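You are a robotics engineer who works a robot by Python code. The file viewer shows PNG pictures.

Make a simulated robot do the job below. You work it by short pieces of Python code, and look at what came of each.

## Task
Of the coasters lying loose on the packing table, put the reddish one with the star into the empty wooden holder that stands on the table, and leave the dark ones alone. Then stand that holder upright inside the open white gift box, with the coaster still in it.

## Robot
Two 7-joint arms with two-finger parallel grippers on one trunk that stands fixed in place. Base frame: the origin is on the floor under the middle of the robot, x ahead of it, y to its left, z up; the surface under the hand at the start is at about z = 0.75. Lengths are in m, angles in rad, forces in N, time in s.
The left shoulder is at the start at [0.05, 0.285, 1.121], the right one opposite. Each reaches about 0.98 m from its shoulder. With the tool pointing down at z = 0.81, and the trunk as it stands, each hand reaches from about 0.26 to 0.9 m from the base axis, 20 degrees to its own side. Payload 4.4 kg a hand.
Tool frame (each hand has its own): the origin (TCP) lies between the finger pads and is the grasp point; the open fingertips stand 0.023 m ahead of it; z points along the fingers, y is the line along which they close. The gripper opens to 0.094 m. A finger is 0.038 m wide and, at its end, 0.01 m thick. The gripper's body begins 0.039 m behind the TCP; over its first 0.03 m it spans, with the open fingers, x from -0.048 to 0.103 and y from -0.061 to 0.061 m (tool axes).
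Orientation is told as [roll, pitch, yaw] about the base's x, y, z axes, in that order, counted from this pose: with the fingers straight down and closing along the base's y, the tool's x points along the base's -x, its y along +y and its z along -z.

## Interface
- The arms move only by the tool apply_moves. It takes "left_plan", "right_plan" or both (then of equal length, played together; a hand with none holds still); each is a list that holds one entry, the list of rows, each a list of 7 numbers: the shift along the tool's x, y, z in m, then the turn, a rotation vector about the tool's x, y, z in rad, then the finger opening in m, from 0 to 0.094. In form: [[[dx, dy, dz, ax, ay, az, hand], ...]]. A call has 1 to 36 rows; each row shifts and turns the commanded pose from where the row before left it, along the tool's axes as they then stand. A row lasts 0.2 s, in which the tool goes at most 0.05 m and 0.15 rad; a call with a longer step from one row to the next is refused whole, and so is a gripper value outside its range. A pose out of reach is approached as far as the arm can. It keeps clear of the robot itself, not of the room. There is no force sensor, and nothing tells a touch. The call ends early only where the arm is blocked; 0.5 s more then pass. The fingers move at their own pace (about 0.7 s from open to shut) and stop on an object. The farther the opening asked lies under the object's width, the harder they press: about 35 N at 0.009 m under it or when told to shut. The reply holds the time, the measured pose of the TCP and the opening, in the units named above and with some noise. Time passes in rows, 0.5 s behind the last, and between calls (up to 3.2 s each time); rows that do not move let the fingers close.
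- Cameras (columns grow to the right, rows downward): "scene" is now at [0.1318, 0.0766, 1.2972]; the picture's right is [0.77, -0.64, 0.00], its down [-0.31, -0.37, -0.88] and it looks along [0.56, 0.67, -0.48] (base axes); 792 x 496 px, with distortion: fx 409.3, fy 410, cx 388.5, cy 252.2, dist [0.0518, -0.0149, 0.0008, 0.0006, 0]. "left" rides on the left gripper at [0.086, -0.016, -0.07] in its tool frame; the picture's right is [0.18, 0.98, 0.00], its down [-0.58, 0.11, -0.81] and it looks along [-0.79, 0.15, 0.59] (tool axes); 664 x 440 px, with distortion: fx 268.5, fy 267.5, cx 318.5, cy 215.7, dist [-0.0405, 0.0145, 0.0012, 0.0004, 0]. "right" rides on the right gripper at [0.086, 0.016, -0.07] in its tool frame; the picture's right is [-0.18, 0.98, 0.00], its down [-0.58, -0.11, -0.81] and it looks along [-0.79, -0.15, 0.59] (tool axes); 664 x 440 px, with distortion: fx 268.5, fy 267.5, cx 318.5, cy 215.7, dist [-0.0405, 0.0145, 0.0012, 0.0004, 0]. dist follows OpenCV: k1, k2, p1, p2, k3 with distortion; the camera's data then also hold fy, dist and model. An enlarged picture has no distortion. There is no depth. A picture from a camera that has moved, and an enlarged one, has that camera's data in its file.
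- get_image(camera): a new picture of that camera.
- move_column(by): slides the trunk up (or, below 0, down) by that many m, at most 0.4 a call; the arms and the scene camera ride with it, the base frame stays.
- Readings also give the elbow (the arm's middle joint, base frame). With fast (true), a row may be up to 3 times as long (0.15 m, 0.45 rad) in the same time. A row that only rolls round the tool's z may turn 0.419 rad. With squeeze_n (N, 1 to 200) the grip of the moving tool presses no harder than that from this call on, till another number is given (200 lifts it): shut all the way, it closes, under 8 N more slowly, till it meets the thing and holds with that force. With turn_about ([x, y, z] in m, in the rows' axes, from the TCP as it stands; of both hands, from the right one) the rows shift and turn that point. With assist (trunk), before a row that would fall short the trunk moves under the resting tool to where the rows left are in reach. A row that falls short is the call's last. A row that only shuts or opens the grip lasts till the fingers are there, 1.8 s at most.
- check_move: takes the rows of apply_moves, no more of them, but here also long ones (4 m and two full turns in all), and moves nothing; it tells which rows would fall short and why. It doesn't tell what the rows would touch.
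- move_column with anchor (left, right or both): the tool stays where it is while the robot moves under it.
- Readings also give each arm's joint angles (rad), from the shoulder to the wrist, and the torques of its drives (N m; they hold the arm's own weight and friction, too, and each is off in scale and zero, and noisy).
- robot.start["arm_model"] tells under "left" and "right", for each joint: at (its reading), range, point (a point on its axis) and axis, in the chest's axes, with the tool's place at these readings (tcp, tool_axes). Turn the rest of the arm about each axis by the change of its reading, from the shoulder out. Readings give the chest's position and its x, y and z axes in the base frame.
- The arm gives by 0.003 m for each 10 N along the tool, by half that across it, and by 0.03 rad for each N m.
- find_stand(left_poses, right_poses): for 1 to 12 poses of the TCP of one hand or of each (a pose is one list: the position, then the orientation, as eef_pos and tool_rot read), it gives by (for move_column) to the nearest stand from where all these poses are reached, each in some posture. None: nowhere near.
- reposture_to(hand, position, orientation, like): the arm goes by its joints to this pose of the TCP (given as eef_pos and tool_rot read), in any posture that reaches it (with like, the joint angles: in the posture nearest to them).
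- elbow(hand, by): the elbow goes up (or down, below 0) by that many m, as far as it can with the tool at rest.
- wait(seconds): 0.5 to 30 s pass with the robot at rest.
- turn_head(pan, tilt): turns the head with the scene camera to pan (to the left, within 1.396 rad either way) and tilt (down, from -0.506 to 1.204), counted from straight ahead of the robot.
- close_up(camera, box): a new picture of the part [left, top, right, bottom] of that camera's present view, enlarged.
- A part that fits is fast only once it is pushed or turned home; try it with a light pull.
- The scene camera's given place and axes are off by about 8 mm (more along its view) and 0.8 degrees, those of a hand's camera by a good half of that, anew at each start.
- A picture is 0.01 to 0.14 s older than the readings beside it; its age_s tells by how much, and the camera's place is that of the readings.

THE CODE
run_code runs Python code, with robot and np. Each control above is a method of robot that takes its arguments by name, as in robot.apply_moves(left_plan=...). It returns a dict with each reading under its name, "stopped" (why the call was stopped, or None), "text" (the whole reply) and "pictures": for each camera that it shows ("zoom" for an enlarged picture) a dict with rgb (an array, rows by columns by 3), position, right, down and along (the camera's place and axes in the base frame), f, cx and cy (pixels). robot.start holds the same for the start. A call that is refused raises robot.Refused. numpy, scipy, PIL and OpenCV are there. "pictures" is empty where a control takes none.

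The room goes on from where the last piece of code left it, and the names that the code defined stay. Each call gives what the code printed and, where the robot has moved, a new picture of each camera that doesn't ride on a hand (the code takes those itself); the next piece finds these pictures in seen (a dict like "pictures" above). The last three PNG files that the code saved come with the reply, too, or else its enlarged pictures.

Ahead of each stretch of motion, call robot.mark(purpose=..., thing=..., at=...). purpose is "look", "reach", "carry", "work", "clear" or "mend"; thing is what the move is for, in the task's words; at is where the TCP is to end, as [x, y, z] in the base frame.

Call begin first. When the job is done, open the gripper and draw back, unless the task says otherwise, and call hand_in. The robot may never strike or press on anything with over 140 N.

Request:
begin()

```text
The code runs in /workdir/runs/start0.
time_s: 0.0
left_eef_pos: [0.4908, 0.5471, 1.0983]
left_tool_rot: [-0.002, 0.001, -0.001]
left_gripper_width: 0.094
left_joint angles: [1.159, 1.337, -0.738, 1.833, 1.59, -2.011, 0.461]
left_joint torques: [14.55, 8.59, 8.16, 0.89, 0.02, 0.03, 0.08]
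left_elbow: [0.1583, 0.6895, 1.0879]
right_eef_pos: [0.5895, 0.0348, 1.0613]
right_tool_rot: [-0.002, 0.002, -0.001]
right_gripper_width: 0.094
right_joint angles: [1.649, 0.176, -1.424, 1.47, -1.51, 1.738, -1.838]
right_joint torques: [39.56, 0.72, 15.58, -2.97, -0.4, -0.15, 0.32]
right_elbow: [0.4639, -0.3372, 1.1566]
trunk travel left (down, up): [-0.2, 0.363]
chest position: [0.0004, -0.0012, 1.1205]
chest axes: [[1.0, -0.0002, 0.0], [0.0002, 1.0, 0.0], [0.0, 0.0, 1.0]]
head pan, tilt: [0.871, 0.501]
at 0 s; pictures: scene
```

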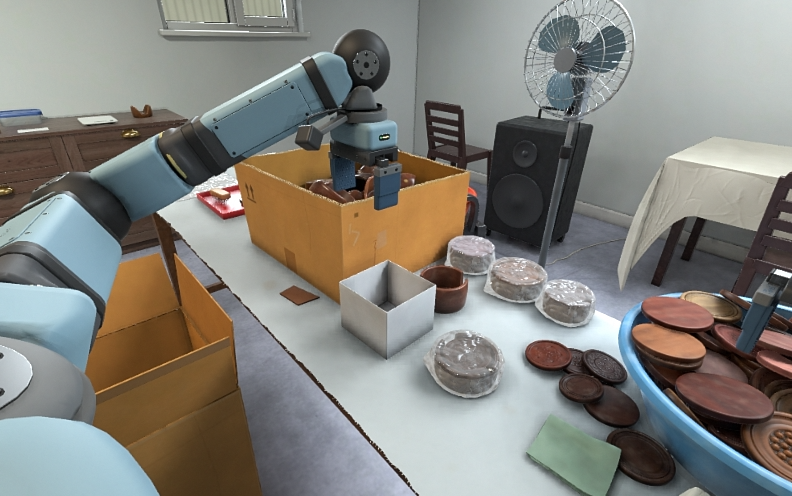

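```python
import numpy as np, cv2
from PIL import Image
print(robot.start.keys())
print(robot.start['arm_model'])
S0=robot.start['pictures']['scene']
print({k:v for k,v in S0.items() if k!='rgb'})
z1=robot.close_up(camera='scene',box=[320,220,520,380])
z2=robot.close_up(camera='scene',box=[500,310,700,490])
print(z1['text'])
print({k:v for k,v in z1['pictures']['zoom'].items() if k!='rgb'})
```

```text
dict_keys(['stopped', 'text', 'time_s', 'left_eef_pos', 'left_tool_rot', 'left_gripper_width', 'left_joint angles', 'left_joint torques', 'left_elbow', 'right_eef_pos', 'right_tool_rot', 'right_gripper_width', 'right_joint angles', 'right_joint torques', 'right_elbow', 'trunk travel left (down, up)', 'chest position', 'chest axes', 'head pan, tilt', 'pictures', 'arm_model'])
{'left': {'at': [1.15907, 1.33657, -0.73897, 1.83242, 1.59052, -2.0101, 0.46077], 'range': [[-1.15192, 2.96706], [-0.40143, 2.56563], [-2.56563, 2.56563], [0.03491, 2.51327], [-2.86234, 2.86234], [-2.00713, 2.00713], [-3.00197, 3.00197]], 'point': [[0.05, 0.2094, 0.0], [0.05, 0.285, 0.0], [0.0768, 0.4076, -0.0117], [0.1573, 0.6904, -0.0307], [0.2698, 0.6568, 0.0241], [0.4903, 0.5473, 0.1397], [0.4903, 0.5473, 0.0847]], 'axis': [[0.0, -1.0, 0.0], [0.4002, 0.0, 0.9164], [-0.2127, -0.9727, 0.0929], [0.3894, -0.1716, -0.9049], [-0.8106, 0.4027, -0.4252], [-0.4449, -0.8956, 0.0001], [0.0001, 0.0, 1.0]], 'slides': [False, False, False, False, False, False, False], 'tcp': [0.4902, 0.5473, -0.0223], 'tool_axes': [[-1.0, 0.0003, 0.0001], [0.0003, 1.0, 0.0], [-0.0001, 0.0, -1.0]]}, 'right': {'at': [1.64881, 0.17698, -1.42436, 1.46957, -1.50971, 1.738, -1.83713], 'range': [[-1.15192, 2.96706], [-0.40143, 2.56563], [-2.56563, 2.56563], [0.03491, 2.51327], [-2.86234, 2.86234], [-2.00713, 2.00713], [-3.00197, 3.00197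]], 'point': [[0.05, -0.2094, 0.0], [0.05, -0.285, 0.0], [0.1737, -0.3072, 0.0097], [0.4654, -0.3395, 0.0354], [0.518, -0.2232, 0.0579], [0.5889, 0.0355, 0.103], [0.5889, 0.0355, 0.048]], 'axis': [[0.0, -1.0, 0.0], [0.0779, 0.0, -0.997], [0.9814, -0.1761, 0.0767], [-0.1027, -0.1437, 0.9843], [0.2606, 0.9511, 0.166], [-0.9644, 0.2643, -0.0001], [0.0, -0.0003, -1.0]], 'slides': [False, False, False, False, False, False, False], 'tcp': [0.5889, 0.0354, -0.059], 'tool_axes': [[-1.0, 0.0012, 0.0], [0.0012, 1.0, -0.0003], [0.0, -0.0003, -1.0]]}}
{'position': array([0.1318, 0.0766, 1.2972]), 'right': array([ 0.7652, -0.6438,  0.    ]), 'down': array([-0.3095, -0.3679, -0.8768]), 'along': array([ 0.5645,  0.671 , -0.4808]), 'f': 409.3, 'cx': 388.5, 'cy': 252.2, 'fy': 410.0, 'dist': array([ 0.0518, -0.0149,  0.0008,  0.0006,  0.    ]), 'model': 'radial', 'age_s': 0.043}
3.13 times; it has an f, cx and cy of its own
{'position': array([0.1318, 0.0766, 1.2972]), 'right': array([ 0.7652, -0.6438,  0.    ]), 'down': array([-0.3095, -0.3679, -0.8768]), 'along': array([ 0.5645,  0.671 , -0.4808]), 'f': 1282.8, 'cx': 298.3, 'cy': 100.7, 'age_s': 0.043}
at 0 s; pictures: 002_zoom.png, 003_zoom.png
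```

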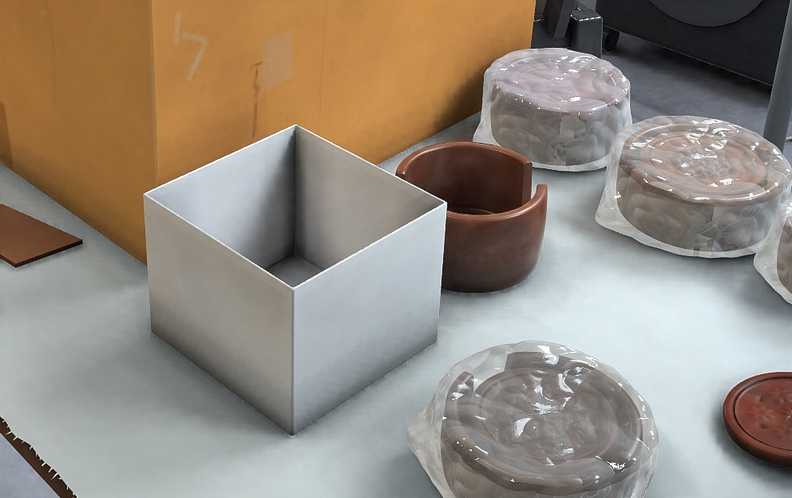

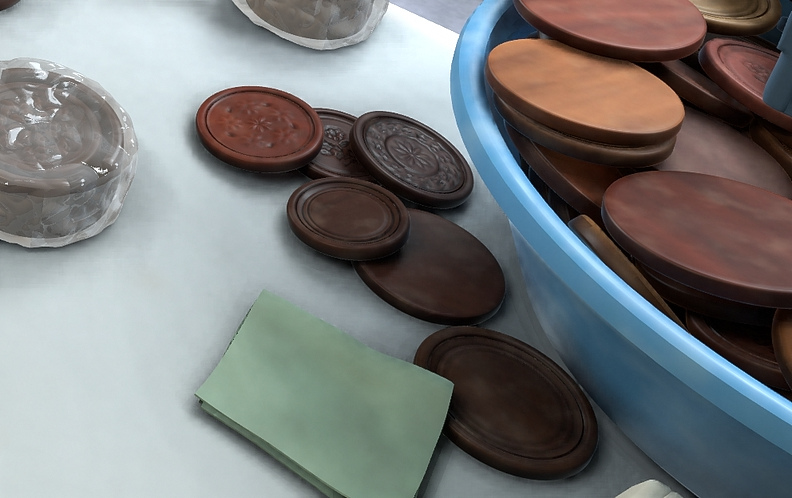

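```python
def save(p,name):
    Image.fromarray(p['rgb']).save(name)
z3=robot.close_up(camera='scene',box=[515,320,625,400])
z4=robot.close_up(camera='scene',box=[400,250,490,330])
L0=robot.get_image(camera='left')['pictures']['left']
R0=robot.get_image(camera='right')['pictures']['right']
save(L0,'L0.png');save(R0,'R0.png');save(z3['pictures']['zoom'],'z3.png')
for p in (L0,R0): print({k:v for k,v in p.items() if k!='rgb'})
```

```text
{'position': array([0.4052, 0.5306, 1.1668]), 'right': array([-1.822e-01,  9.833e-01,  4.000e-04]), 'down': array([0.581 , 0.1073, 0.8068]), 'along': array([ 0.7933,  0.1472, -0.5908]), 'f': 268.5, 'cx': 318.5, 'cy': 215.7, 'fy': 267.5, 'dist': array([-0.0405,  0.0145,  0.0012,  0.0004,  0.    ]), 'model': 'radial', 'age_s': 0.049}
{'position': array([0.5016, 0.051 , 1.131 ]), 'right': array([ 1.850e-01,  9.828e-01, -4.000e-04]), 'down': array([ 0.5825, -0.1093,  0.8054]), 'along': array([ 0.7915, -0.1493, -0.5927]), 'f': 268.5, 'cx': 318.5, 'cy': 215.7, 'fy': 267.5, 'dist': array([-0.0405,  0.0145,  0.0012,  0.0004,  0.    ]), 'model': 'radial', 'age_s': 0.023}
at 0 s; pictures: L0.png, R0.png, z3.png
```

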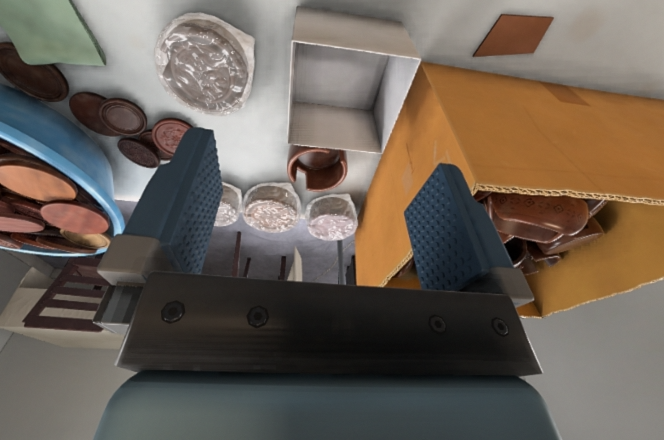

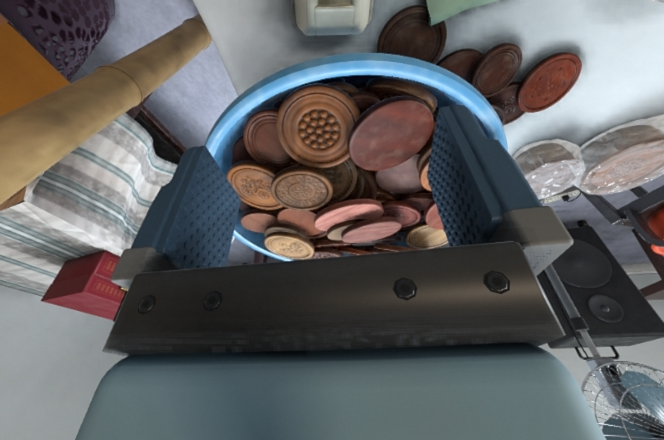

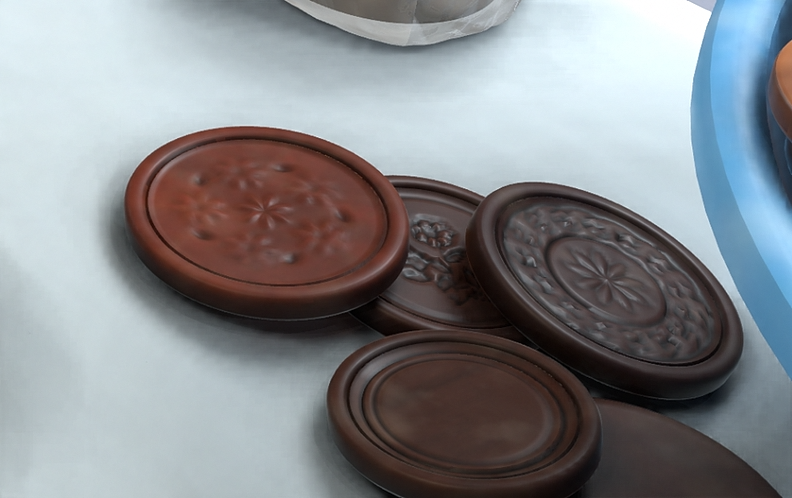

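```python
zl1=robot.close_up(camera='left',box=[265,0,435,200])['pictures']['zoom']
zl2=robot.close_up(camera='left',box=[95,85,215,185])['pictures']['zoom']
zr1=robot.close_up(camera='right',box=[465,30,605,135])['pictures']['zoom']
Z1=z1['pictures']['zoom'];Z2=z2['pictures']['zoom'];Z3=z3['pictures']['zoom'];Z4=z4['pictures']['zoom']
save(zl1,'zl1.png');save(zl2,'zl2.png');save(zr1,'zr1.png')
for p in (zl1,zl2,zr1): print(p['rgb'].shape,{k:v for k,v in p.items() if k!='rgb'})
```

```text
(441, 664, 3) {'position': array([0.4052, 0.5306, 1.1668]), 'right': array([-1.822e-01,  9.833e-01,  4.000e-04]), 'down': array([0.581 , 0.1073, 0.8068]), 'along': array([ 0.7933,  0.1472, -0.5908]), 'f': 571.7, 'cx': 263.0, 'cy': 474.0, 'age_s': 0.049}
(441, 664, 3) {'position': array([0.4052, 0.5306, 1.1668]), 'right': array([-1.822e-01,  9.833e-01,  4.000e-04]), 'down': array([0.581 , 0.1073, 0.8068]), 'along': array([ 0.7933,  0.1472, -0.5908]), 'f': 1136.0, 'cx': 1038.9, 'cy': 572.0, 'age_s': 0.049}
(441, 664, 3) {'position': array([0.5016, 0.051 , 1.131 ]), 'right': array([ 1.850e-01,  9.828e-01, -4.000e-04]), 'down': array([ 0.5825, -0.1093,  0.8054]), 'along': array([ 0.7915, -0.1493, -0.5927]), 'f': 1075.0, 'cx': -555.6, 'cy': 769.8, 'age_s': 0.023}
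at 0 s; pictures: zl1.png, zl2.png, zr1.png
```

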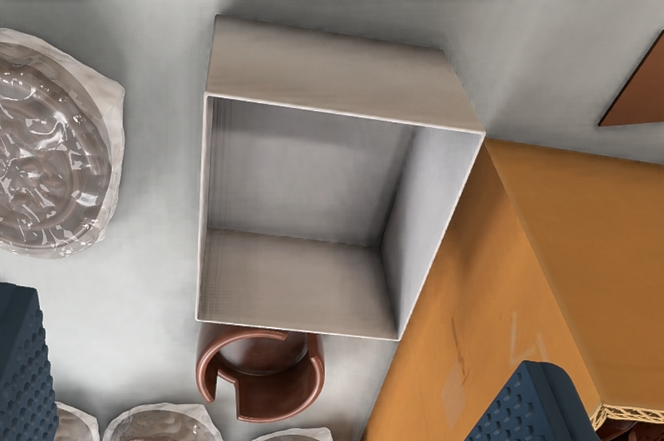

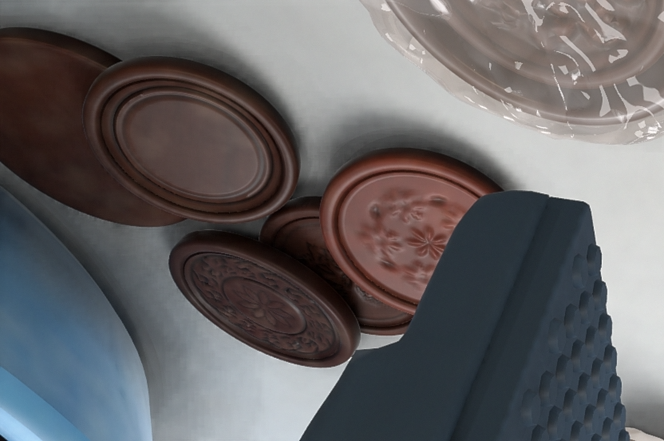

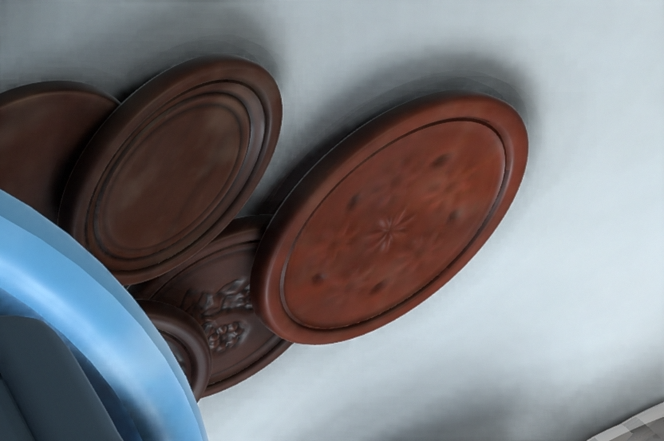

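```python
def ray(p,u,v):
    if 'dist' in p:
        K=np.array([[p['f'],0,p['cx']],[0,p.get('fy',p['f']),p['cy']],[0,0,1]])
        x,y=cv2.undistortPoints(np.array([[[u,v]]],float),K,np.array(p['dist']))[0,0]
    else:
        x,y=(u-p['cx'])/p['f'],(v-p['cy'])/p['f']
    d=p['along']+x*p['right']+y*p['down']
    return np.array(p['position']),d/np.linalg.norm(d)
def onz(p,u,v,z):
    o,d=ray(p,u,v); return o+d*(z-o[2])/d[2]
def tri(*obs):
    A=np.zeros((3,3));b=np.zeros(3);rs=[]
    for p,u,v in obs:
        o,d=ray(p,u,v);M=np.eye(3)-np.outer(d,d);A+=M;b+=M@o;rs.append((o,M))
    X=np.linalg.solve(A,b)
    return X,[round(float(np.linalg.norm(M@(X-o))),4) for o,M in rs]
def proj(p,X):
    X=np.atleast_2d(X)-p['position']
    c=np.stack([X@p['right'],X@p['down'],X@p['along']],1)
    if 'dist' in p:
        K=np.array([[p['f'],0,p['cx']],[0,p.get('fy',p['f']),p['cy']],[0,0,1]])
        return cv2.projectPoints(c,np.zeros(3),np.zeros(3),K,np.array(p['dist']))[0][:,0]
    return np.stack([p['f']*c[:,0]/c[:,2]+p['cx'],p['f']*c[:,1]/c[:,2]+p['cy']],1)
np.set_printoptions(precision=4,suppress=True)
print('star',tri((Z3,266,210),(zl2,427,242),(zr1,389,233)))
print('star LR',tri((zl2,427,242),(zr1,389,233)))
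for n,a,b in [('front',(294,289),(205,93)),('left',(144,194),(485,132)),('back',(296,125),(398,340)),('right',(446,202),(196,320)),('fbot',(293,434),(217,14)),('lbot',(151,331),(443,49))]:
    print(n,tri((Z1,*a),(zl1,*b)))
zl3=robot.close_up(camera='left',box=[275,135,365,200])['pictures']['zoom']
save(zl3,'zl3.png');save(Z4,'Z4.png')
```

```text
star (array([0.7458, 0.3335, 0.7647]), [0.0086, 0.0087, 0.0005])
star LR (array([0.7472, 0.3325, 0.7699]), [0.0042, 0.0042])
front (array([0.5159, 0.5268, 0.8536]), [0.0072, 0.0072])
left (array([0.5112, 0.6724, 0.8459]), [0.0067, 0.0067])
back (array([0.6416, 0.6738, 0.853 ]), [0.0089, 0.0089])
right (array([0.6463, 0.5338, 0.8576]), [0.0086, 0.0086])
fbot (array([0.5152, 0.5273, 0.7428]), [0.0069, 0.0069])
lbot (array([0.5086, 0.6702, 0.7364]), [0.0073, 0.0073])
at 0 s; pictures: zl3.png, Z4.png
```

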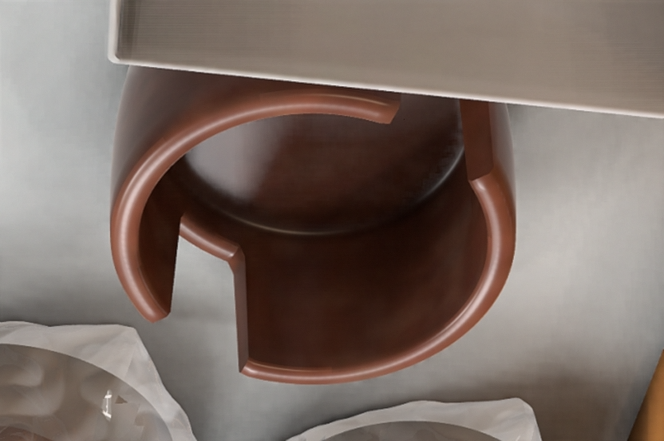

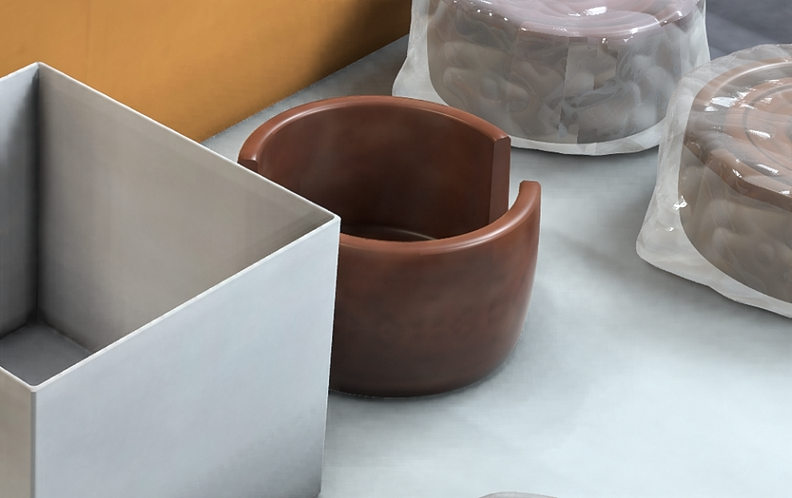

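```python
zs_a=robot.close_up(camera='scene',box=[265,270,365,345])['pictures']['zoom']
zs_b=robot.close_up(camera='scene',box=[510,400,640,496])['pictures']['zoom']
zs_g=robot.close_up(camera='scene',box=[290,100,420,220])['pictures']['zoom']
save(zs_a,'a.png');save(zs_b,'b.png');save(zs_g,'c.png')
```

```text
at 0 s; pictures: a.png, b.png, c.png
```

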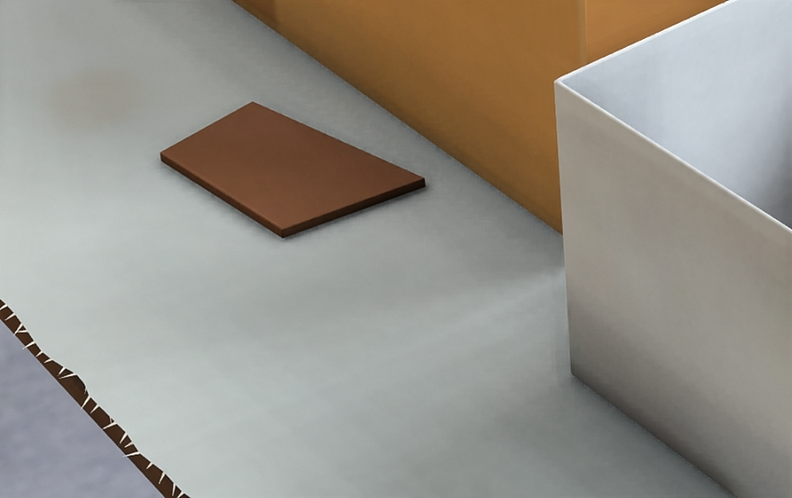

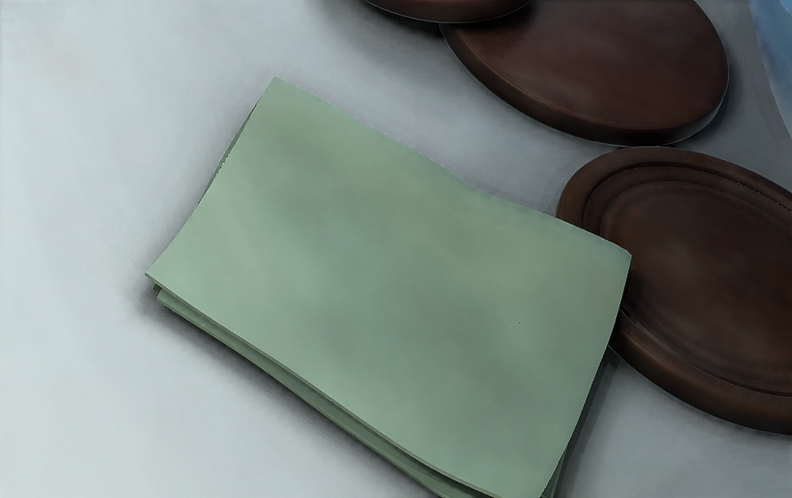

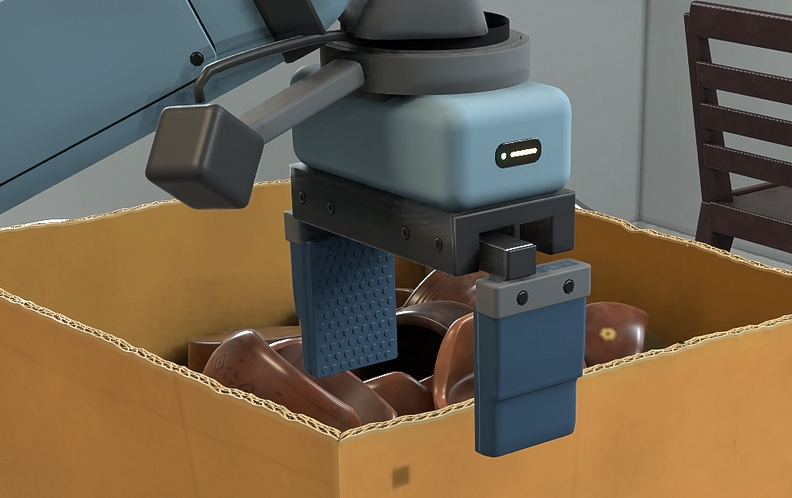

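```python
zl_a=robot.close_up(camera='left',box=[460,0,570,70])['pictures']['zoom']
zl_b=robot.close_up(camera='left',box=[0,0,130,90])['pictures']['zoom']
zr_b=robot.close_up(camera='right',box=[370,0,510,90])['pictures']['zoom']
save(zl_a,'a2.png');save(zl_b,'b2.png');save(zr_b,'c2.png')
```

```text
at 0 s; pictures: a2.png, b2.png, c2.png
```

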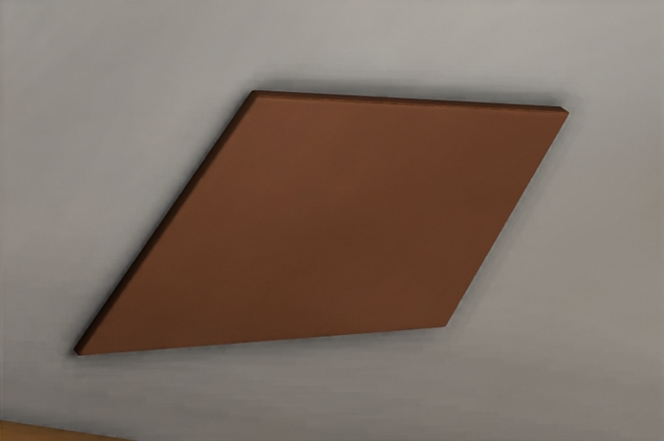

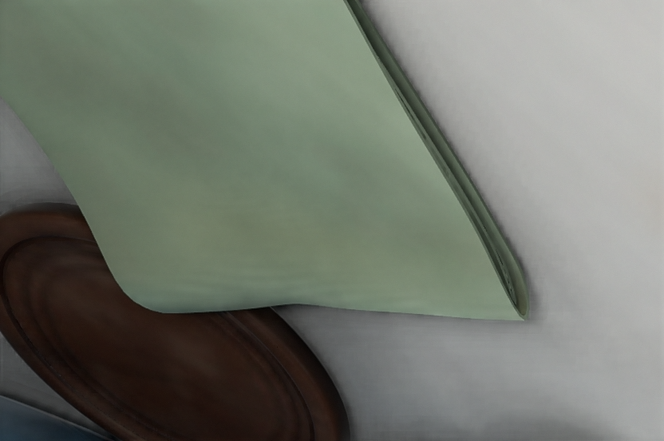

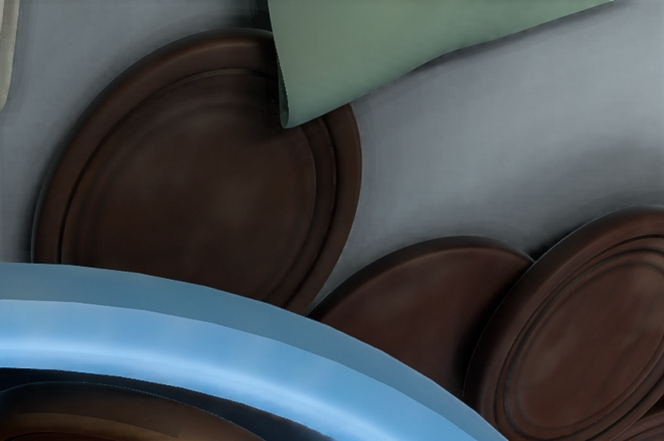

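```python
from scipy.spatial.transform import Rotation as Ro
from scipy.optimize import least_squares
R_DOWN=np.diag([-1.,1,-1])
def toolR(rpy): return Ro.from_euler('xyz',rpy).as_matrix()@R_DOWN
def corr(p,e):
    q=dict(p);M=np.stack([p['right'],p['down'],p['along']],1)
    U,_,Vt=np.linalg.svd(M);M=U@Vt
    q['position']=p['position']+M@e[:3]
    M2=M@Ro.from_rotvec(e[3:]).as_matrix()
    q['right'],q['down'],q['along']=M2.T
    return q
st=robot.start
TL=(np.array([0.4905,0.5469,1.0982]),toolR([0,0,0]));TR=(np.array([0.5893,0.0345,1.0614]),toolR([0,0,-0.001]))
obs={ # name: list of (cam,pic,u,v,sigma px)
'star':[('s',Z3,266,210,2),('l',zl2,427,242,2),('r',zr1,389,233,2)],
'bf':[('s',Z1,294,289,1.5),('l',zl1,205,93,1.5),('s',Z4,34,389,3)],
'bl':[('s',Z1,144,194,1.5),('l',zl1,485,132,1.5),('s',zs_a,555,82,2)],
'bb':[('s',Z1,296,125,1.5),('l',zl1,398,340,1.5),('s',Z4,38,63,2)],
'br':[('s',Z1,446,202,1.5),('l',zl1,196,320,1.5),('s',Z4,340,218,2),('l',zl3,111,62,4)],
'bf0':[('s',Z1,293,434,1.5),('l',zl1,217,14,1.5)],
'bl0':[('s',Z1,151,331,1.5),('l',zl1,443,49,2),('s',zs_a,571,373,2)],
'cA':[('s',zs_a,283,230,2),('l',zl_a,258,97,2)],
'cB':[('s',zs_a,161,152,2),('l',zl_a,568,113,2)],
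'cC':[('s',zs_a,253,102,2),('l',zl_a,446,326,2)],
'cD':[('s',zs_a,425,178,2),('l',zl_a,80,355,2)],
'cl1':[('s',zs_b,276,77,3),('l',zl_b,524,320,3)],
'cl2':[('s',zs_b,631,255,8),('r',zr_b,286,127,8)],
'cart':[('s',zs_g,340,435,4),('l',zl1,603,405,3)],
'h1':[('s',Z4,503,137,5),('l',zl3,244,372,5)],
'h2':[('s',Z4,530,182,5),('l',zl3,160,318,5)],
}
bolts=[(1,0,'s',zs_g,303,198),(1,1,'s',zs_g,331,208),(-1,1,'s',zs_g,405,233),(-1,0,'s',zs_g,438,244),
(1,0,'l',L0,500,326),(1,1,'l',L0,437,324),(-1,1,'l',L0,258,316),(-1,0,'l',L0,173,312),
(1,0,'r',R0,497,282),(1,1,'r',R0,405,288),(-1,1,'r',R0,212,300),(-1,0,'r',R0,147,304)]
tips=[((0.019,0.047,0.023),314,378),((-0.019,0.047,0.023),399,358),((0.019,-0.057,0.023),492,459),((-0.019,-0.057,0.023),577,435)]
CI={'s':0,'l':1,'r':2}
def BA(obs,extra=None,verbose=True):
    names=list(obs)
    X0=[tri(*[(o[1],o[2],o[3]) for o in obs[n]])[0] for n in names]
    x0=np.concatenate([np.zeros(18),[0.02,0.05,0.03,-0.048],np.ravel(X0)])
    def f(x):
        E=x[:18].reshape(3,6);b=x[18:22];P=dict(zip(names,x[22:].reshape(-1,3)));r=[]
        for i,(sp,sr) in enumerate([(0.006,0.009),(0.003,0.005),(0.003,0.005)]):
            r+=list(E[i,:3]/sp)+list(E[i,3:]/sr)
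        for n in names:
            for c,p,u,v,s in obs[n]:
                r+=list((proj(corr(p,E[CI[c]]),P[n])[0]-[u,v])/s)
        for sg,k,c,p,u,v in bolts:
            T=TR if c=='r' else TL
            X=T[0]+T[1]@np.array([b[0],sg*b[1+k],b[3]])
            r+=list((proj(corr(p,E[CI[c]]),X)[0]-[u,v])/(3 if c=='s' else 3))
        for t,u,v in tips:
            r+=list((proj(corr(zs_g,E[0]),TL[0]+TL[1]@np.array(t))[0]-[u,v])/5)
        for a,b_ in [('bf','bl'),('bf','bb'),('bf','br'),('bf0','bl0'),('cA','cB'),('cA','cC'),('cA','cD')]:
            r.append((P[a][2]-P[b_][2])/0.0007)
        r.append((P['cA'][2]-P['bf0'][2]-0.003)/0.002)
        r+=list((P['bf']-P['bf0'])[:2]/0.001)+list((P['bl']-P['bl0'])[:2]/0.001)
        if extra: r+=extra(P,E)
        return np.array(r)
    s=least_squares(f,x0,x_scale=0.01)
    E=s.x[:18].reshape(3,6);P=dict(zip(names,s.x[22:].reshape(-1,3)))
    C=np.linalg.inv(s.jac.T@s.jac);sd=np.sqrt(np.diag(C))
    if verbose:
        print('cost',s.cost,len(s.fun),'max',np.abs(s.fun).max());print(E);print(s.x[18:22])
        for i,n in enumerate(names):print(n,P[n],sd[22+3*i:25+3*i])
    return E,P,s
E,P,s=BA(obs)
```

```text
cost 8.811251630795798 140 max 1.6717470631000226
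[[ 0.0032  0.0011 -0.0016  0.0102  0.0094 -0.003 ]
 [-0.0025 -0.0047 -0.0006  0.001   0.      0.0002]
 [-0.0015  0.0029  0.005  -0.0004 -0.0013 -0.0006]]
[ 0.0266  0.0392  0.0215 -0.0484]
star [0.7495 0.3286 0.7664] [0.0026 0.0016 0.0026]
bf [0.5158 0.5212 0.8609] [0.0015 0.0012 0.0017]
bl [0.5076 0.6583 0.8608] [0.0016 0.0019 0.0018]
bb [0.6396 0.6649 0.8609] [0.0022 0.0021 0.0019]
br [0.6483 0.5286 0.8608] [0.002  0.0014 0.0018]
bf0 [0.5155 0.5213 0.7523] [0.0017 0.0014 0.0024]
bl0 [0.5072 0.6582 0.7523] [0.0017 0.002  0.0024]
cA [0.4746 0.7816 0.755 ] [0.0019 0.0029 0.0028]
cB [0.4649 0.8501 0.7551] [0.0021 0.0035 0.0028]
cC [0.5061 0.8593 0.755 ] [0.0022 0.0036 0.0028]
cD [0.5278 0.7772 0.755 ] [0.0021 0.0029 0.0028]
cl1 [0.6322 0.2546 0.7612] [0.0024 0.0017 0.0028]
cl2 [0.6434 0.1552 0.77  ] [0.0038 0.0025 0.0064]
cart [0.5466 0.6957 1.0024] [0.0046 0.0056 0.0045]
h1 [0.7898 0.5766 0.8144] [0.0045 0.0025 0.0039]
h2 [0.7731 0.5502 0.8136] [0.0041 0.0023 0.0037]
at 0 s; pictures: none, as the robot has not moved
```

```python
def C(p,c): return corr(p,E[CI[c]])
def fitcirc(sets,x0,tilt=False):
    def f(x):
        n=np.array([x[4],x[5],1.]) if tilt else np.array([0,0,1.]);n/=np.linalg.norm(n);r=[]
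        for p,pts in sets:
            for u,v in pts:
                o,d=ray(p,u,v);X=o+d*((x[:3]-o)@n)/(d@n);r.append(np.linalg.norm(X-x[:3])-x[3])
        return np.array(r)
    s=least_squares(f,x0,x_scale=0.01);return s.x,np.std(s.fun)
hs=[(248,160),(262,130),(300,108),(360,99),(420,105),(470,118),(503,135),(530,184),(522,205),(490,230),(440,245),(390,246),(345,239)]
hl=[(160,316),(135,285),(122,235),(135,185),(180,138),(250,110),(320,102),(392,112),(480,181),(498,215),(498,270),(465,325),(400,363),(320,377),(246,371)]
hx,sd=fitcirc([(C(Z4,'s'),hs),(C(zl3,'l'),hl)],[0.75,0.6,0.81,0.045]);print('holder rim',hx,sd)
for nm,(u,v) in dict(e1=(160,318),e2=(244,372),e3=(392,113),e4=(478,180),in1=(166,316),out1=(152,321),in2=(248,361),out2=(241,376),in3=(390,123),out3=(400,96),in4=(469,181),out4=(492,174)).items():
    X=onz(C(zl3,'l'),u,v,hx[2]-0.001);d=X-hx[:3];print(nm,X,np.hypot(*d[:2]).round(4),np.degrees(np.arctan2(d[1],d[0])).round(1))
gs=[(147,200),(160,165),(200,145),(250,139),(310,149),(360,175),(385,210),(380,248),(345,275),(290,286),(230,278),(175,250),(152,222)]
gr=[(281,290),(290,245),(325,190),(375,148),(430,123),(470,118),(500,132),(506,160),(490,205),(450,258),(400,300),(350,324),(310,328),(288,315)]
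gl=[(338,222),(345,197),(375,177),(415,172),(455,183),(343,250),(365,280),(400,302)]
cx_,sd=fitcirc([(C(Z3,'s'),gs),(C(zr1,'r'),gr),(C(zl2,'l'),gl)],[0.75,0.33,0.766,0.035,0,0],True);print('groove',cx_,sd)
def circ(c,r,n=(0,0,1),N=120):
    n=np.array(n,float);n/=np.linalg.norm(n);a=np.cross(n,[0,1,0]);a/=np.linalg.norm(a);b=np.cross(n,a)
    t=np.linspace(0,2*np.pi,N);return np.array(c)+r*(np.outer(np.cos(t),a)+np.outer(np.sin(t),b))
def overlay(p,curves,name,sc=1.5):
    im=cv2.resize(p['rgb'],None,fx=sc,fy=sc,interpolation=cv2.INTER_CUBIC).copy()
    cols=[(0,255,0),(255,255,0),(0,255,255),(255,0,255),(255,128,0),(255,255,255)]
    for i,cv in enumerate(curves):
        for u,v in proj(p,cv):
            if abs(u)<5000 and abs(v)<5000: cv2.circle(im,(int(round((u+.5)*sc-.5)),int(round((v+.5)*sc-.5))),1,cols[i%6],-1)
    Image.fromarray(im).save(name)
n=np.array([cx_[4],cx_[5],1]);n/=np.linalg.norm(n)
cur=[circ(cx_[:3],cx_[3],n),circ(cx_[:3]-n*0.002,0.042,n),circ(cx_[:3]-n*0.008,0.042,n)]
overlay(C(Z3,'s'),cur,'o1.png');overlay(C(zr1,'r'),cur,'o2.png')
overlay(C(Z4,'s'),[circ(hx[:3],hx[3]),circ([hx[0],hx[1],0.752],0.045),circ(hx[:3]-[0,0,0.003],hx[3]+0.003)],'o3.png')
```

```text
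holder rim [0.7385 0.5874 0.8151 0.0506] 0.0005835137710473918
e1 [0.7726 0.5502 0.8141] 0.0505 -47.5
e2 [0.7907 0.5766 0.8141] 0.0532 -11.7
e3 [0.6895 0.5984 0.8141] 0.0503 167.3
e4 [0.7069 0.6248 0.8141] 0.049 130.2
in1 [0.7715 0.5517 0.8141] 0.0486 -47.2
out1 [0.7742 0.5481 0.8141] 0.0531 -47.7
in2 [0.7858 0.577  0.8141] 0.0484 -12.3
out2 [0.7926 0.576  0.8141] 0.0552 -11.9
in3 [0.6927 0.5986 0.8141] 0.0472 166.2
out3 [0.684  0.5992 0.8141] 0.0559 167.7
in4 [0.7076 0.6226 0.8141] 0.0469 131.2
out4 [0.7043 0.6278 0.8141] 0.053 130.2
groove [ 0.7496  0.3285  0.7661  0.0339 -0.0881  0.1459] 0.0010812796391435134
at 0 s; pictures: o1.png, o2.png, o3.png
```

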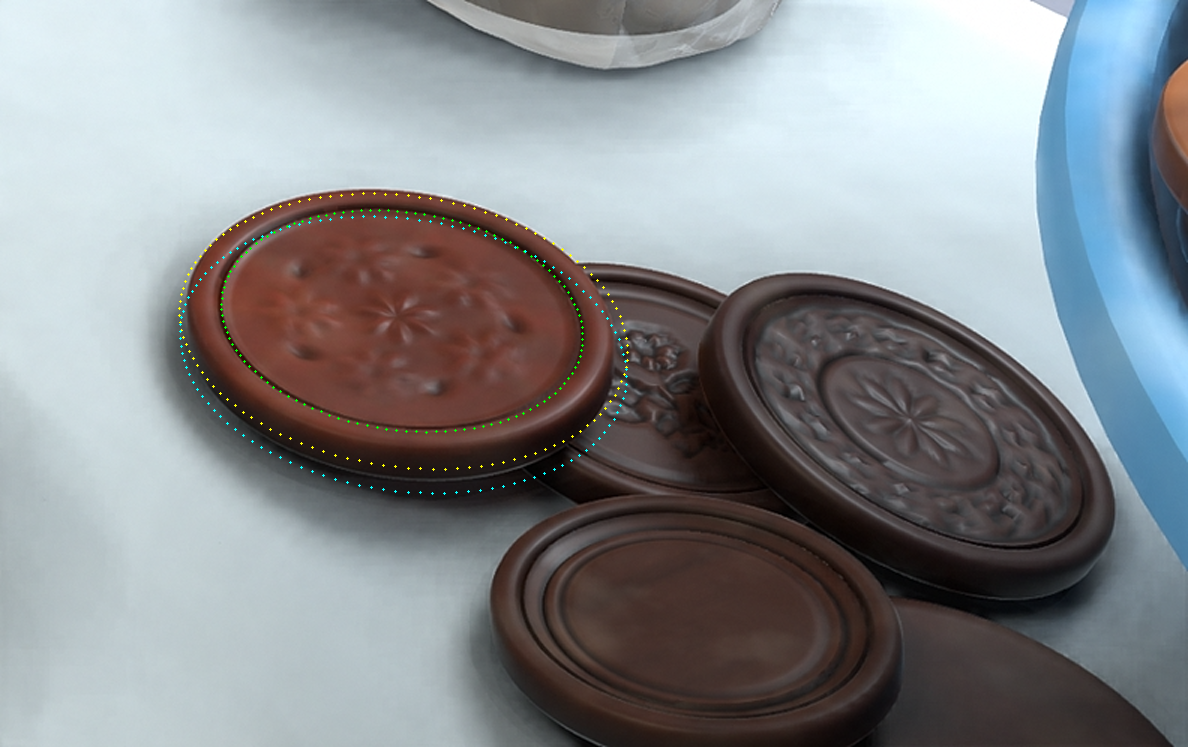

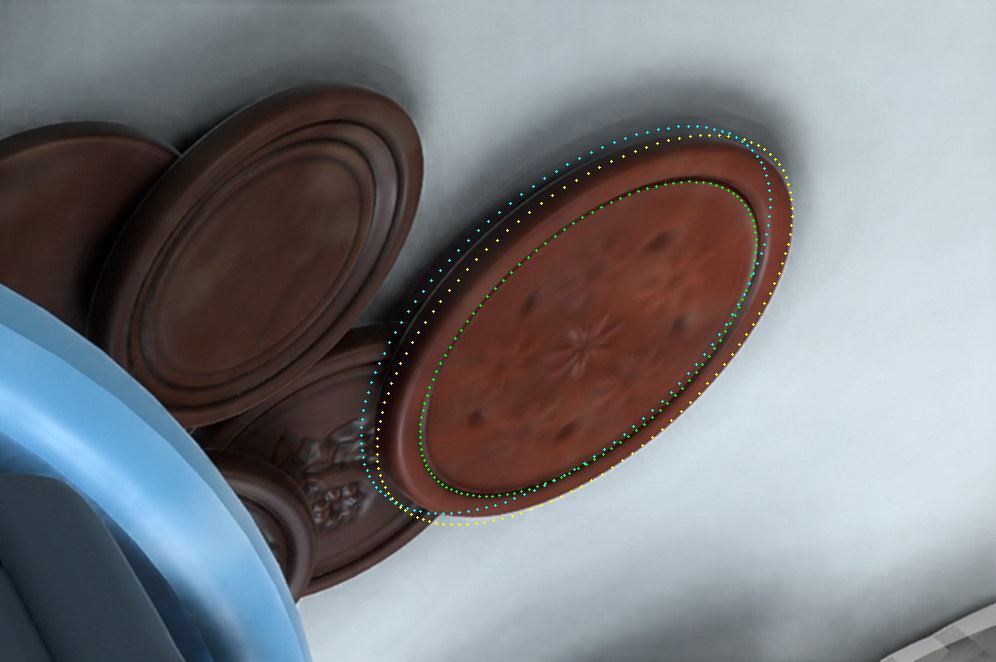

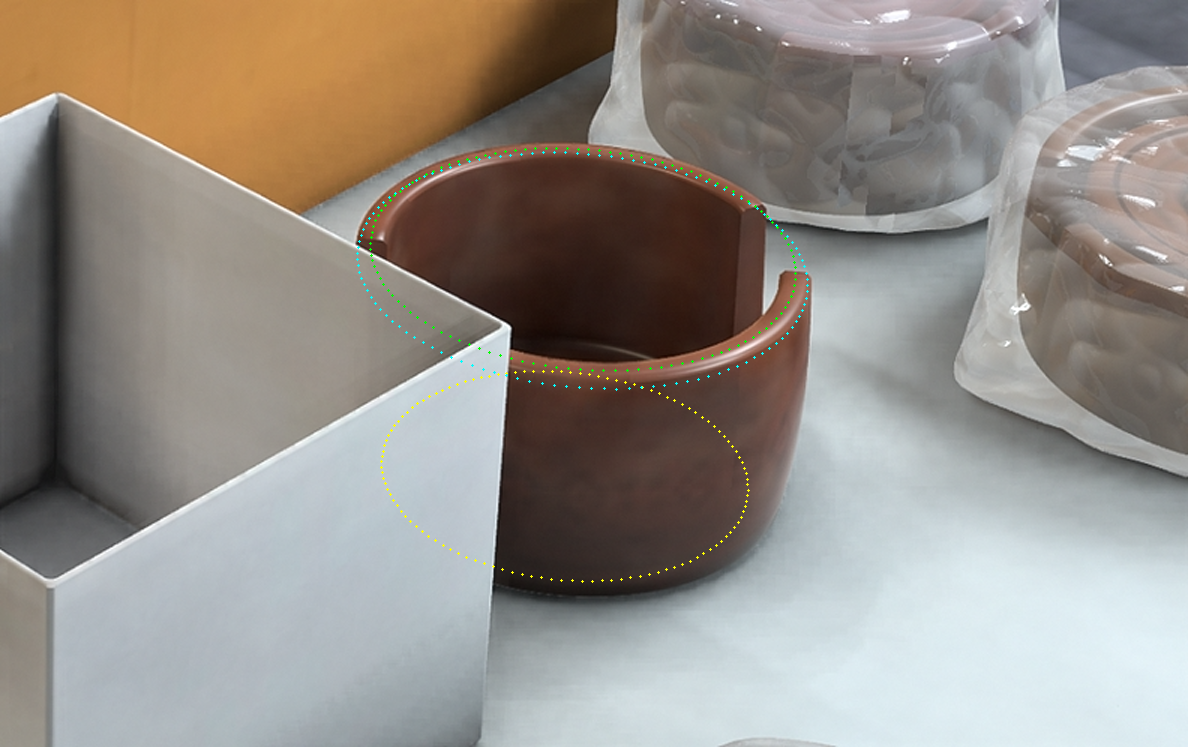

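```python
# rectified top views
def topview(p,z,x0,x1,y0,y1,res=0.0004):
    xs=np.arange(x1,x0,-res);ys=np.arange(y1,y0,-res)
    X,Y=np.meshgrid(xs,ys,indexing='ij');W=np.stack([X,Y,np.full_like(X,z)],-1).reshape(-1,3)
    uv=proj(p,W).reshape(len(xs),len(ys),2).astype(np.float32)
    im=cv2.remap(p['rgb'],uv[...,0],uv[...,1],cv2.INTER_LINEAR)
    for x in np.arange(np.ceil(x0/0.02)*0.02,x1,0.02):
        r=int((x1-x)/res);cv2.line(im,(0,r),(12,r),(255,255,0),1);cv2.putText(im,'%.2f'%x,(14,r+4),0,0.35,(255,255,0),1)
    for y in np.arange(np.ceil(y0/0.02)*0.02,y1,0.02):
        c=int((y1-y)/res);cv2.line(im,(c,0),(c,12),(255,255,0),1);cv2.putText(im,'%.2f'%y,(c-12,24),0,0.35,(255,255,0),1)
    return im,(lambda x,y:(int(round((y1-y)/res)),int(round((x1-x)/res))))
im,f=topview(C(Z2,'s'),0.762,0.62,0.86,0.14,0.44)
def fingers(im,f,c,ang,w,col):
    a=np.array([np.cos(ang),np.sin(ang)]);b=np.array([-a[1],a[0]])
    for sg in (1,-1):
        pts=[c+sg*a*(w/2+t)+b*s for t,s in [(0,-.019),(0,.019),(.01,.019),(.01,-.019)]]
        cv2.polylines(im,[np.array([f(*q) for q in pts])],True,col,1)
fingers(im,f,cx_[:2],np.radians(31),0.094,(0,255,0));fingers(im,f,cx_[:2],np.radians(15),0.094,(255,0,255))
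Image.fromarray(im).save('top.png')
# holder floor: inner floor edge at r=0.0475
for p,c,pts in [(zl3,'l',[(200,190),(250,222),(320,234),(390,218),(445,178)]),(Z4,'s',[(370,227),(410,232),(432,239)])]:
    for u,v in pts:
        o,d=ray(C(p,c),u,v)
        zs=np.linspace(0.74,0.80,601);Xs=o+np.outer((zs-o[2])/d[2],d);r=np.linalg.norm(Xs[:,:2]-hx[:2],axis=1)
        print(c,u,v,'z at r=.046',zs[np.argmin(np.abs(r-0.046))].round(4))
print('carton base',onz(C(zl1,'l'),487,139,0.752),onz(C(Z1,'s'),478,112,0.752),onz(C(Z4,'s'),205,140,0.752),onz(C(Z4,'s'),408,37,0.752))
print('carton top',onz(C(S0,'s'),469,172,1.0),onz(C(S0,'s'),341,205,1.0))
print('wrapped',[onz(C(S0,'s'),u,v,0.80) for u,v in [(467,352),(471,244),(517,270),(568,293)]])
```

```text
l 200 190 z at r=.046 0.7576
l 250 222 z at r=.046 0.76
l 320 234 z at r=.046 0.7608
l 390 218 z at r=.046 0.7603
l 445 178 z at r=.046 0.7597
s 370 227 z at r=.046 0.7606
s 410 232 z at r=.046 0.7607
s 432 239 z at r=.046 0.7603
carton base [0.5496 0.7091 0.752 ] [0.9061 0.7274 0.752 ] [0.7765 0.7188 0.752 ] [0.9076 0.7255 0.752 ]
carton top [0.9118 0.6823 1.    ] [0.5502 0.7018 1.    ]
wrapped [array([0.6033, 0.4052, 0.8   ]), array([0.9387, 0.6718, 0.8   ]), array([0.9158, 0.5141, 0.8   ]), array([0.9164, 0.3874, 0.8   ])]
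at 0 s; pictures: top.png
```

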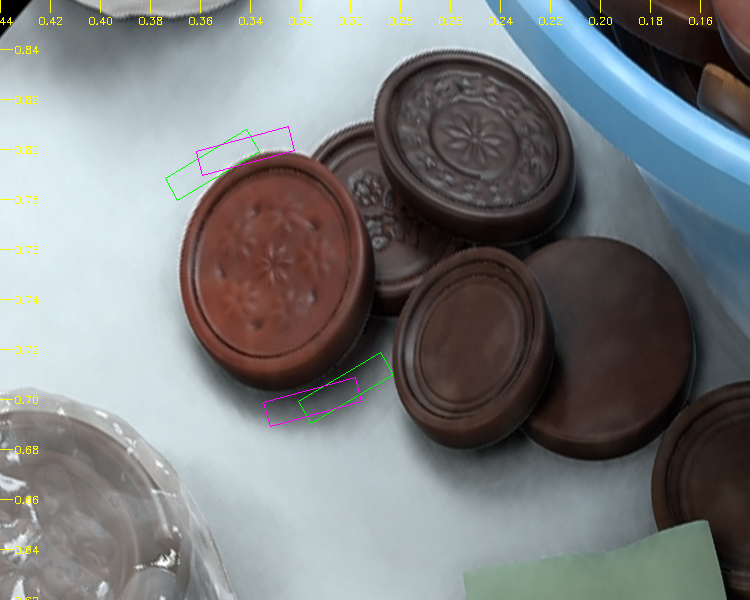

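```python
from scipy.spatial.transform import Slerp
cmd={'p':np.array([0.4905,0.5469,1.0982]),'R':toolR([0,0,-0.0005]),'g':0.094}
def Rax(ang_deg,up=(0,0,1)):
    z=-np.array(up,float);z/=np.linalg.norm(z)
    y=np.array([np.cos(np.radians(ang_deg)),np.sin(np.radians(ang_deg)),0]);y-=z*(y@z);y/=np.linalg.norm(y)
    return np.stack([np.cross(y,z),y,z],1)
def to_rows(poses):
    p,R=cmd['p'],cmd['R'];rows=[]
    for q,Q,g in poses:
        rows.append([*map(float,R.T@(q-p)),*map(float,Ro.from_matrix(R.T@Q).as_rotvec()),float(g)]);p,R=q,Q
    return rows
def ease(n,a=0.3):
    t=np.linspace(0,1,401);v=np.minimum(1,np.minimum(t,1-t)/a+0.12);s=np.concatenate([[0],np.cumsum((v[1:]+v[:-1])/2)]);s/=s[-1]
    return np.interp(np.arange(1,n+1)/n,t,s)
def bez(ctrl,s):
    c=[np.array(x,float) for x in ctrl]
    while len(c)>1:c=[(1-s)*a+s*b for a,b in zip(c[:-1],c[1:])]
    return c[0]
def path(ctrl,Q,g,n,rs=(0,1),gs=(0,1),start=None):
    p0,R0_,g0=start or (cmd['p'],cmd['R'],cmd['g'])
    ctrl=[p0]+list(ctrl);u=np.linspace(0,1,300);pts=np.array([bez(ctrl,x) for x in u])
    L=np.concatenate([[0],np.cumsum(np.linalg.norm(np.diff(pts,axis=0),axis=1))])+u*1e-9
    sl=Slerp([0,1],Ro.from_matrix([R0_,Q]));out=[]
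    for s in ease(n):
        a=np.clip((s-rs[0])/(rs[1]-rs[0]),0,1);b=np.clip((s-gs[0])/(gs[1]-gs[0]),0,1)
        out.append((bez(ctrl,np.interp(s*L[-1],L,u)),sl(a).as_matrix(),g0+(g-g0)*b))
    return out
def chk(poses):
    rows=to_rows(poses);a=np.array(rows)
    print('rows',len(rows),'max step',np.linalg.norm(a[:,:3],axis=1).max().round(4),np.linalg.norm(a[:,3:6],axis=1).max().round(3))
    print(robot.check_move(left_plan=[rows])['text'])
def go(poses,**kw):
    r=robot.apply_moves(left_plan=[to_rows(poses)],**kw)
    cmd['p'],cmd['R'],cmd['g']=poses[-1]
    Rm=toolR(r['left_tool_rot'])
    print('stopped',r['stopped'],'t',r['time_s'],'pos',r['left_eef_pos'],'err',np.array(r['left_eef_pos'])-cmd['p'],'roterr',Ro.from_matrix(Rm@cmd['R'].T).as_rotvec(),'grip',r['left_gripper_width'])
    print('joints',r['left_joint angles'],'torq',r['left_joint torques'],'elbow',r['left_elbow'],'chest',r['chest position'])
    return r
nc=np.array([cx_[4],cx_[5],1]);nc/=np.linalg.norm(nc)
a20=np.array([np.cos(np.radians(20)),np.sin(np.radians(20)),0])
up=nc-a20*(nc@a20);up/=np.linalg.norm(up)
Rg=Rax(20,up)
mid=cx_[:3]-nc*0.004
pg=mid+up*(0.023-0.005)
pre=pg+up*0.075
print(Rg,pg,pre)
pl=path([pre+up*0.09,pre],Rg,0.094,14)
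chk(pl)
chk(pl+path([pg],Rg,0.094,4,start=pl[-1]))
```

```text
[[-0.3373  0.9397  0.0564]
 [ 0.9268  0.342  -0.155 ]
 [-0.1649 -0.     -0.9863]] [0.7489 0.3308 0.7799] [0.7447 0.3424 0.8539]
rows 14 max step 0.0388 0.115
every row is in reach
rows 18 max step 0.0388 0.115
every row is in reach
at 0 s; pictures: scene
```

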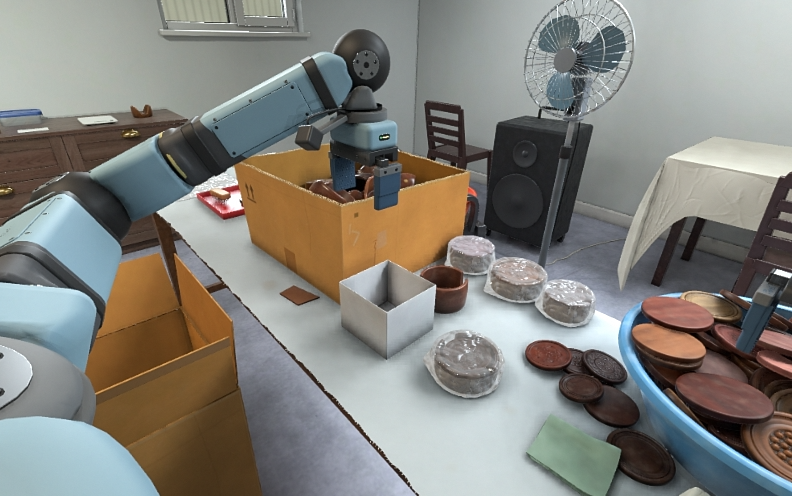

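```python
robot.mark(purpose='reach',thing='reddish coaster with the star',at=[float(x) for x in pg])
r1=go(pl)
g=robot.get_image(camera='left');L1=g['pictures']['left'];print(g['text'])
save(L1,'L1.png')
overlay(C(L1,'l'),[circ(cx_[:3],cx_[3],nc),circ(mid,0.0395,nc)],'o1.png')
```

```text
stopped None t 3.5 pos [0.7442, 0.3421, 0.8548] err [-0.0005 -0.0003  0.0009] roterr [-0.001   0.0017  0.0014] grip 0.094
joints [1.122, 0.639, -1.025, 1.203, 1.258, -1.56, -0.773] torq [28.18, 4.09, 7.85, 4.25, 0.06, 0.09, 0.1] elbow [0.3686, 0.5221, 0.9792] chest [0.0004, -0.0002, 1.1215]
taken
at 3 s; pictures: scene, L1.png, o1.png
```

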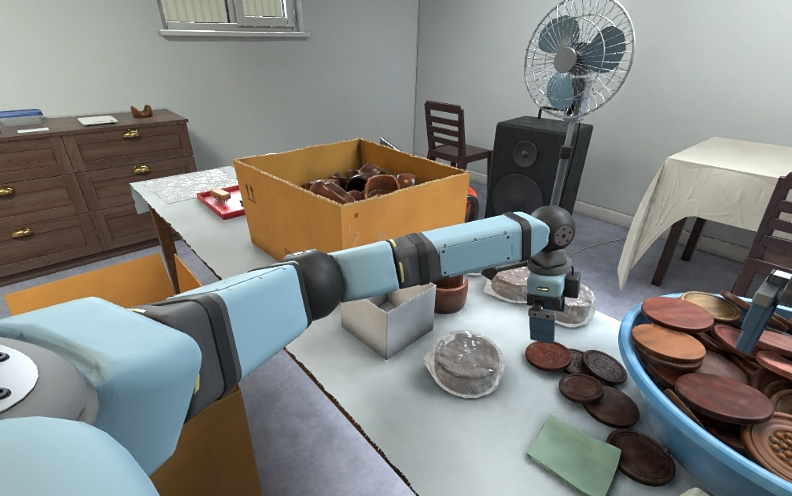

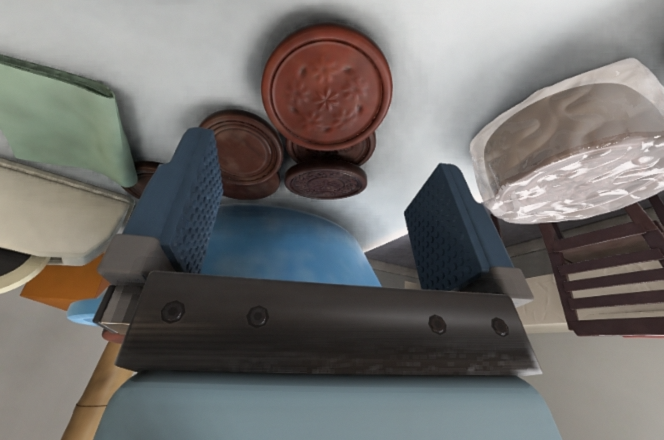

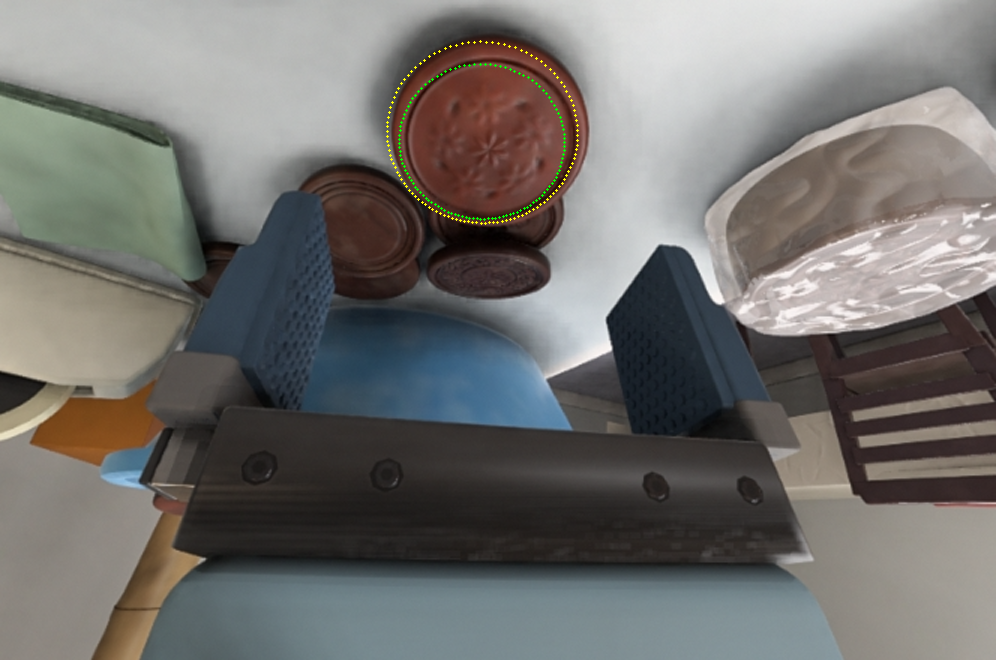

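```python
zl4=robot.close_up(camera='left',box=[220,10,430,205])['pictures']['zoom']
zl5=robot.close_up(camera='left',box=[40,60,240,210])['pictures']['zoom']
zs5=robot.close_up(camera='scene',box=[490,280,610,380])['pictures']['zoom']
save(zl4,'a.png');save(zl5,'b.png');save(zs5,'c.png')
for p in (L1,zl4,zl5,zs5): print(p['position'],p['along'],p['right'])
```

```text
[0.6974 0.4283 0.9084] [ 0.4399 -0.7747 -0.4542] [ 0.861   0.5076 -0.0319]
[0.6974 0.4283 0.9084] [ 0.4399 -0.7747 -0.4542] [ 0.861   0.5076 -0.0319]
[0.6974 0.4283 0.9084] [ 0.4399 -0.7747 -0.4542] [ 0.861   0.5076 -0.0319]
[0.1318 0.0766 1.298 ] [ 0.5643  0.6711 -0.4808] [ 0.7653 -0.6436  0.    ]
at 3 s; pictures: a.png, b.png, c.png
```

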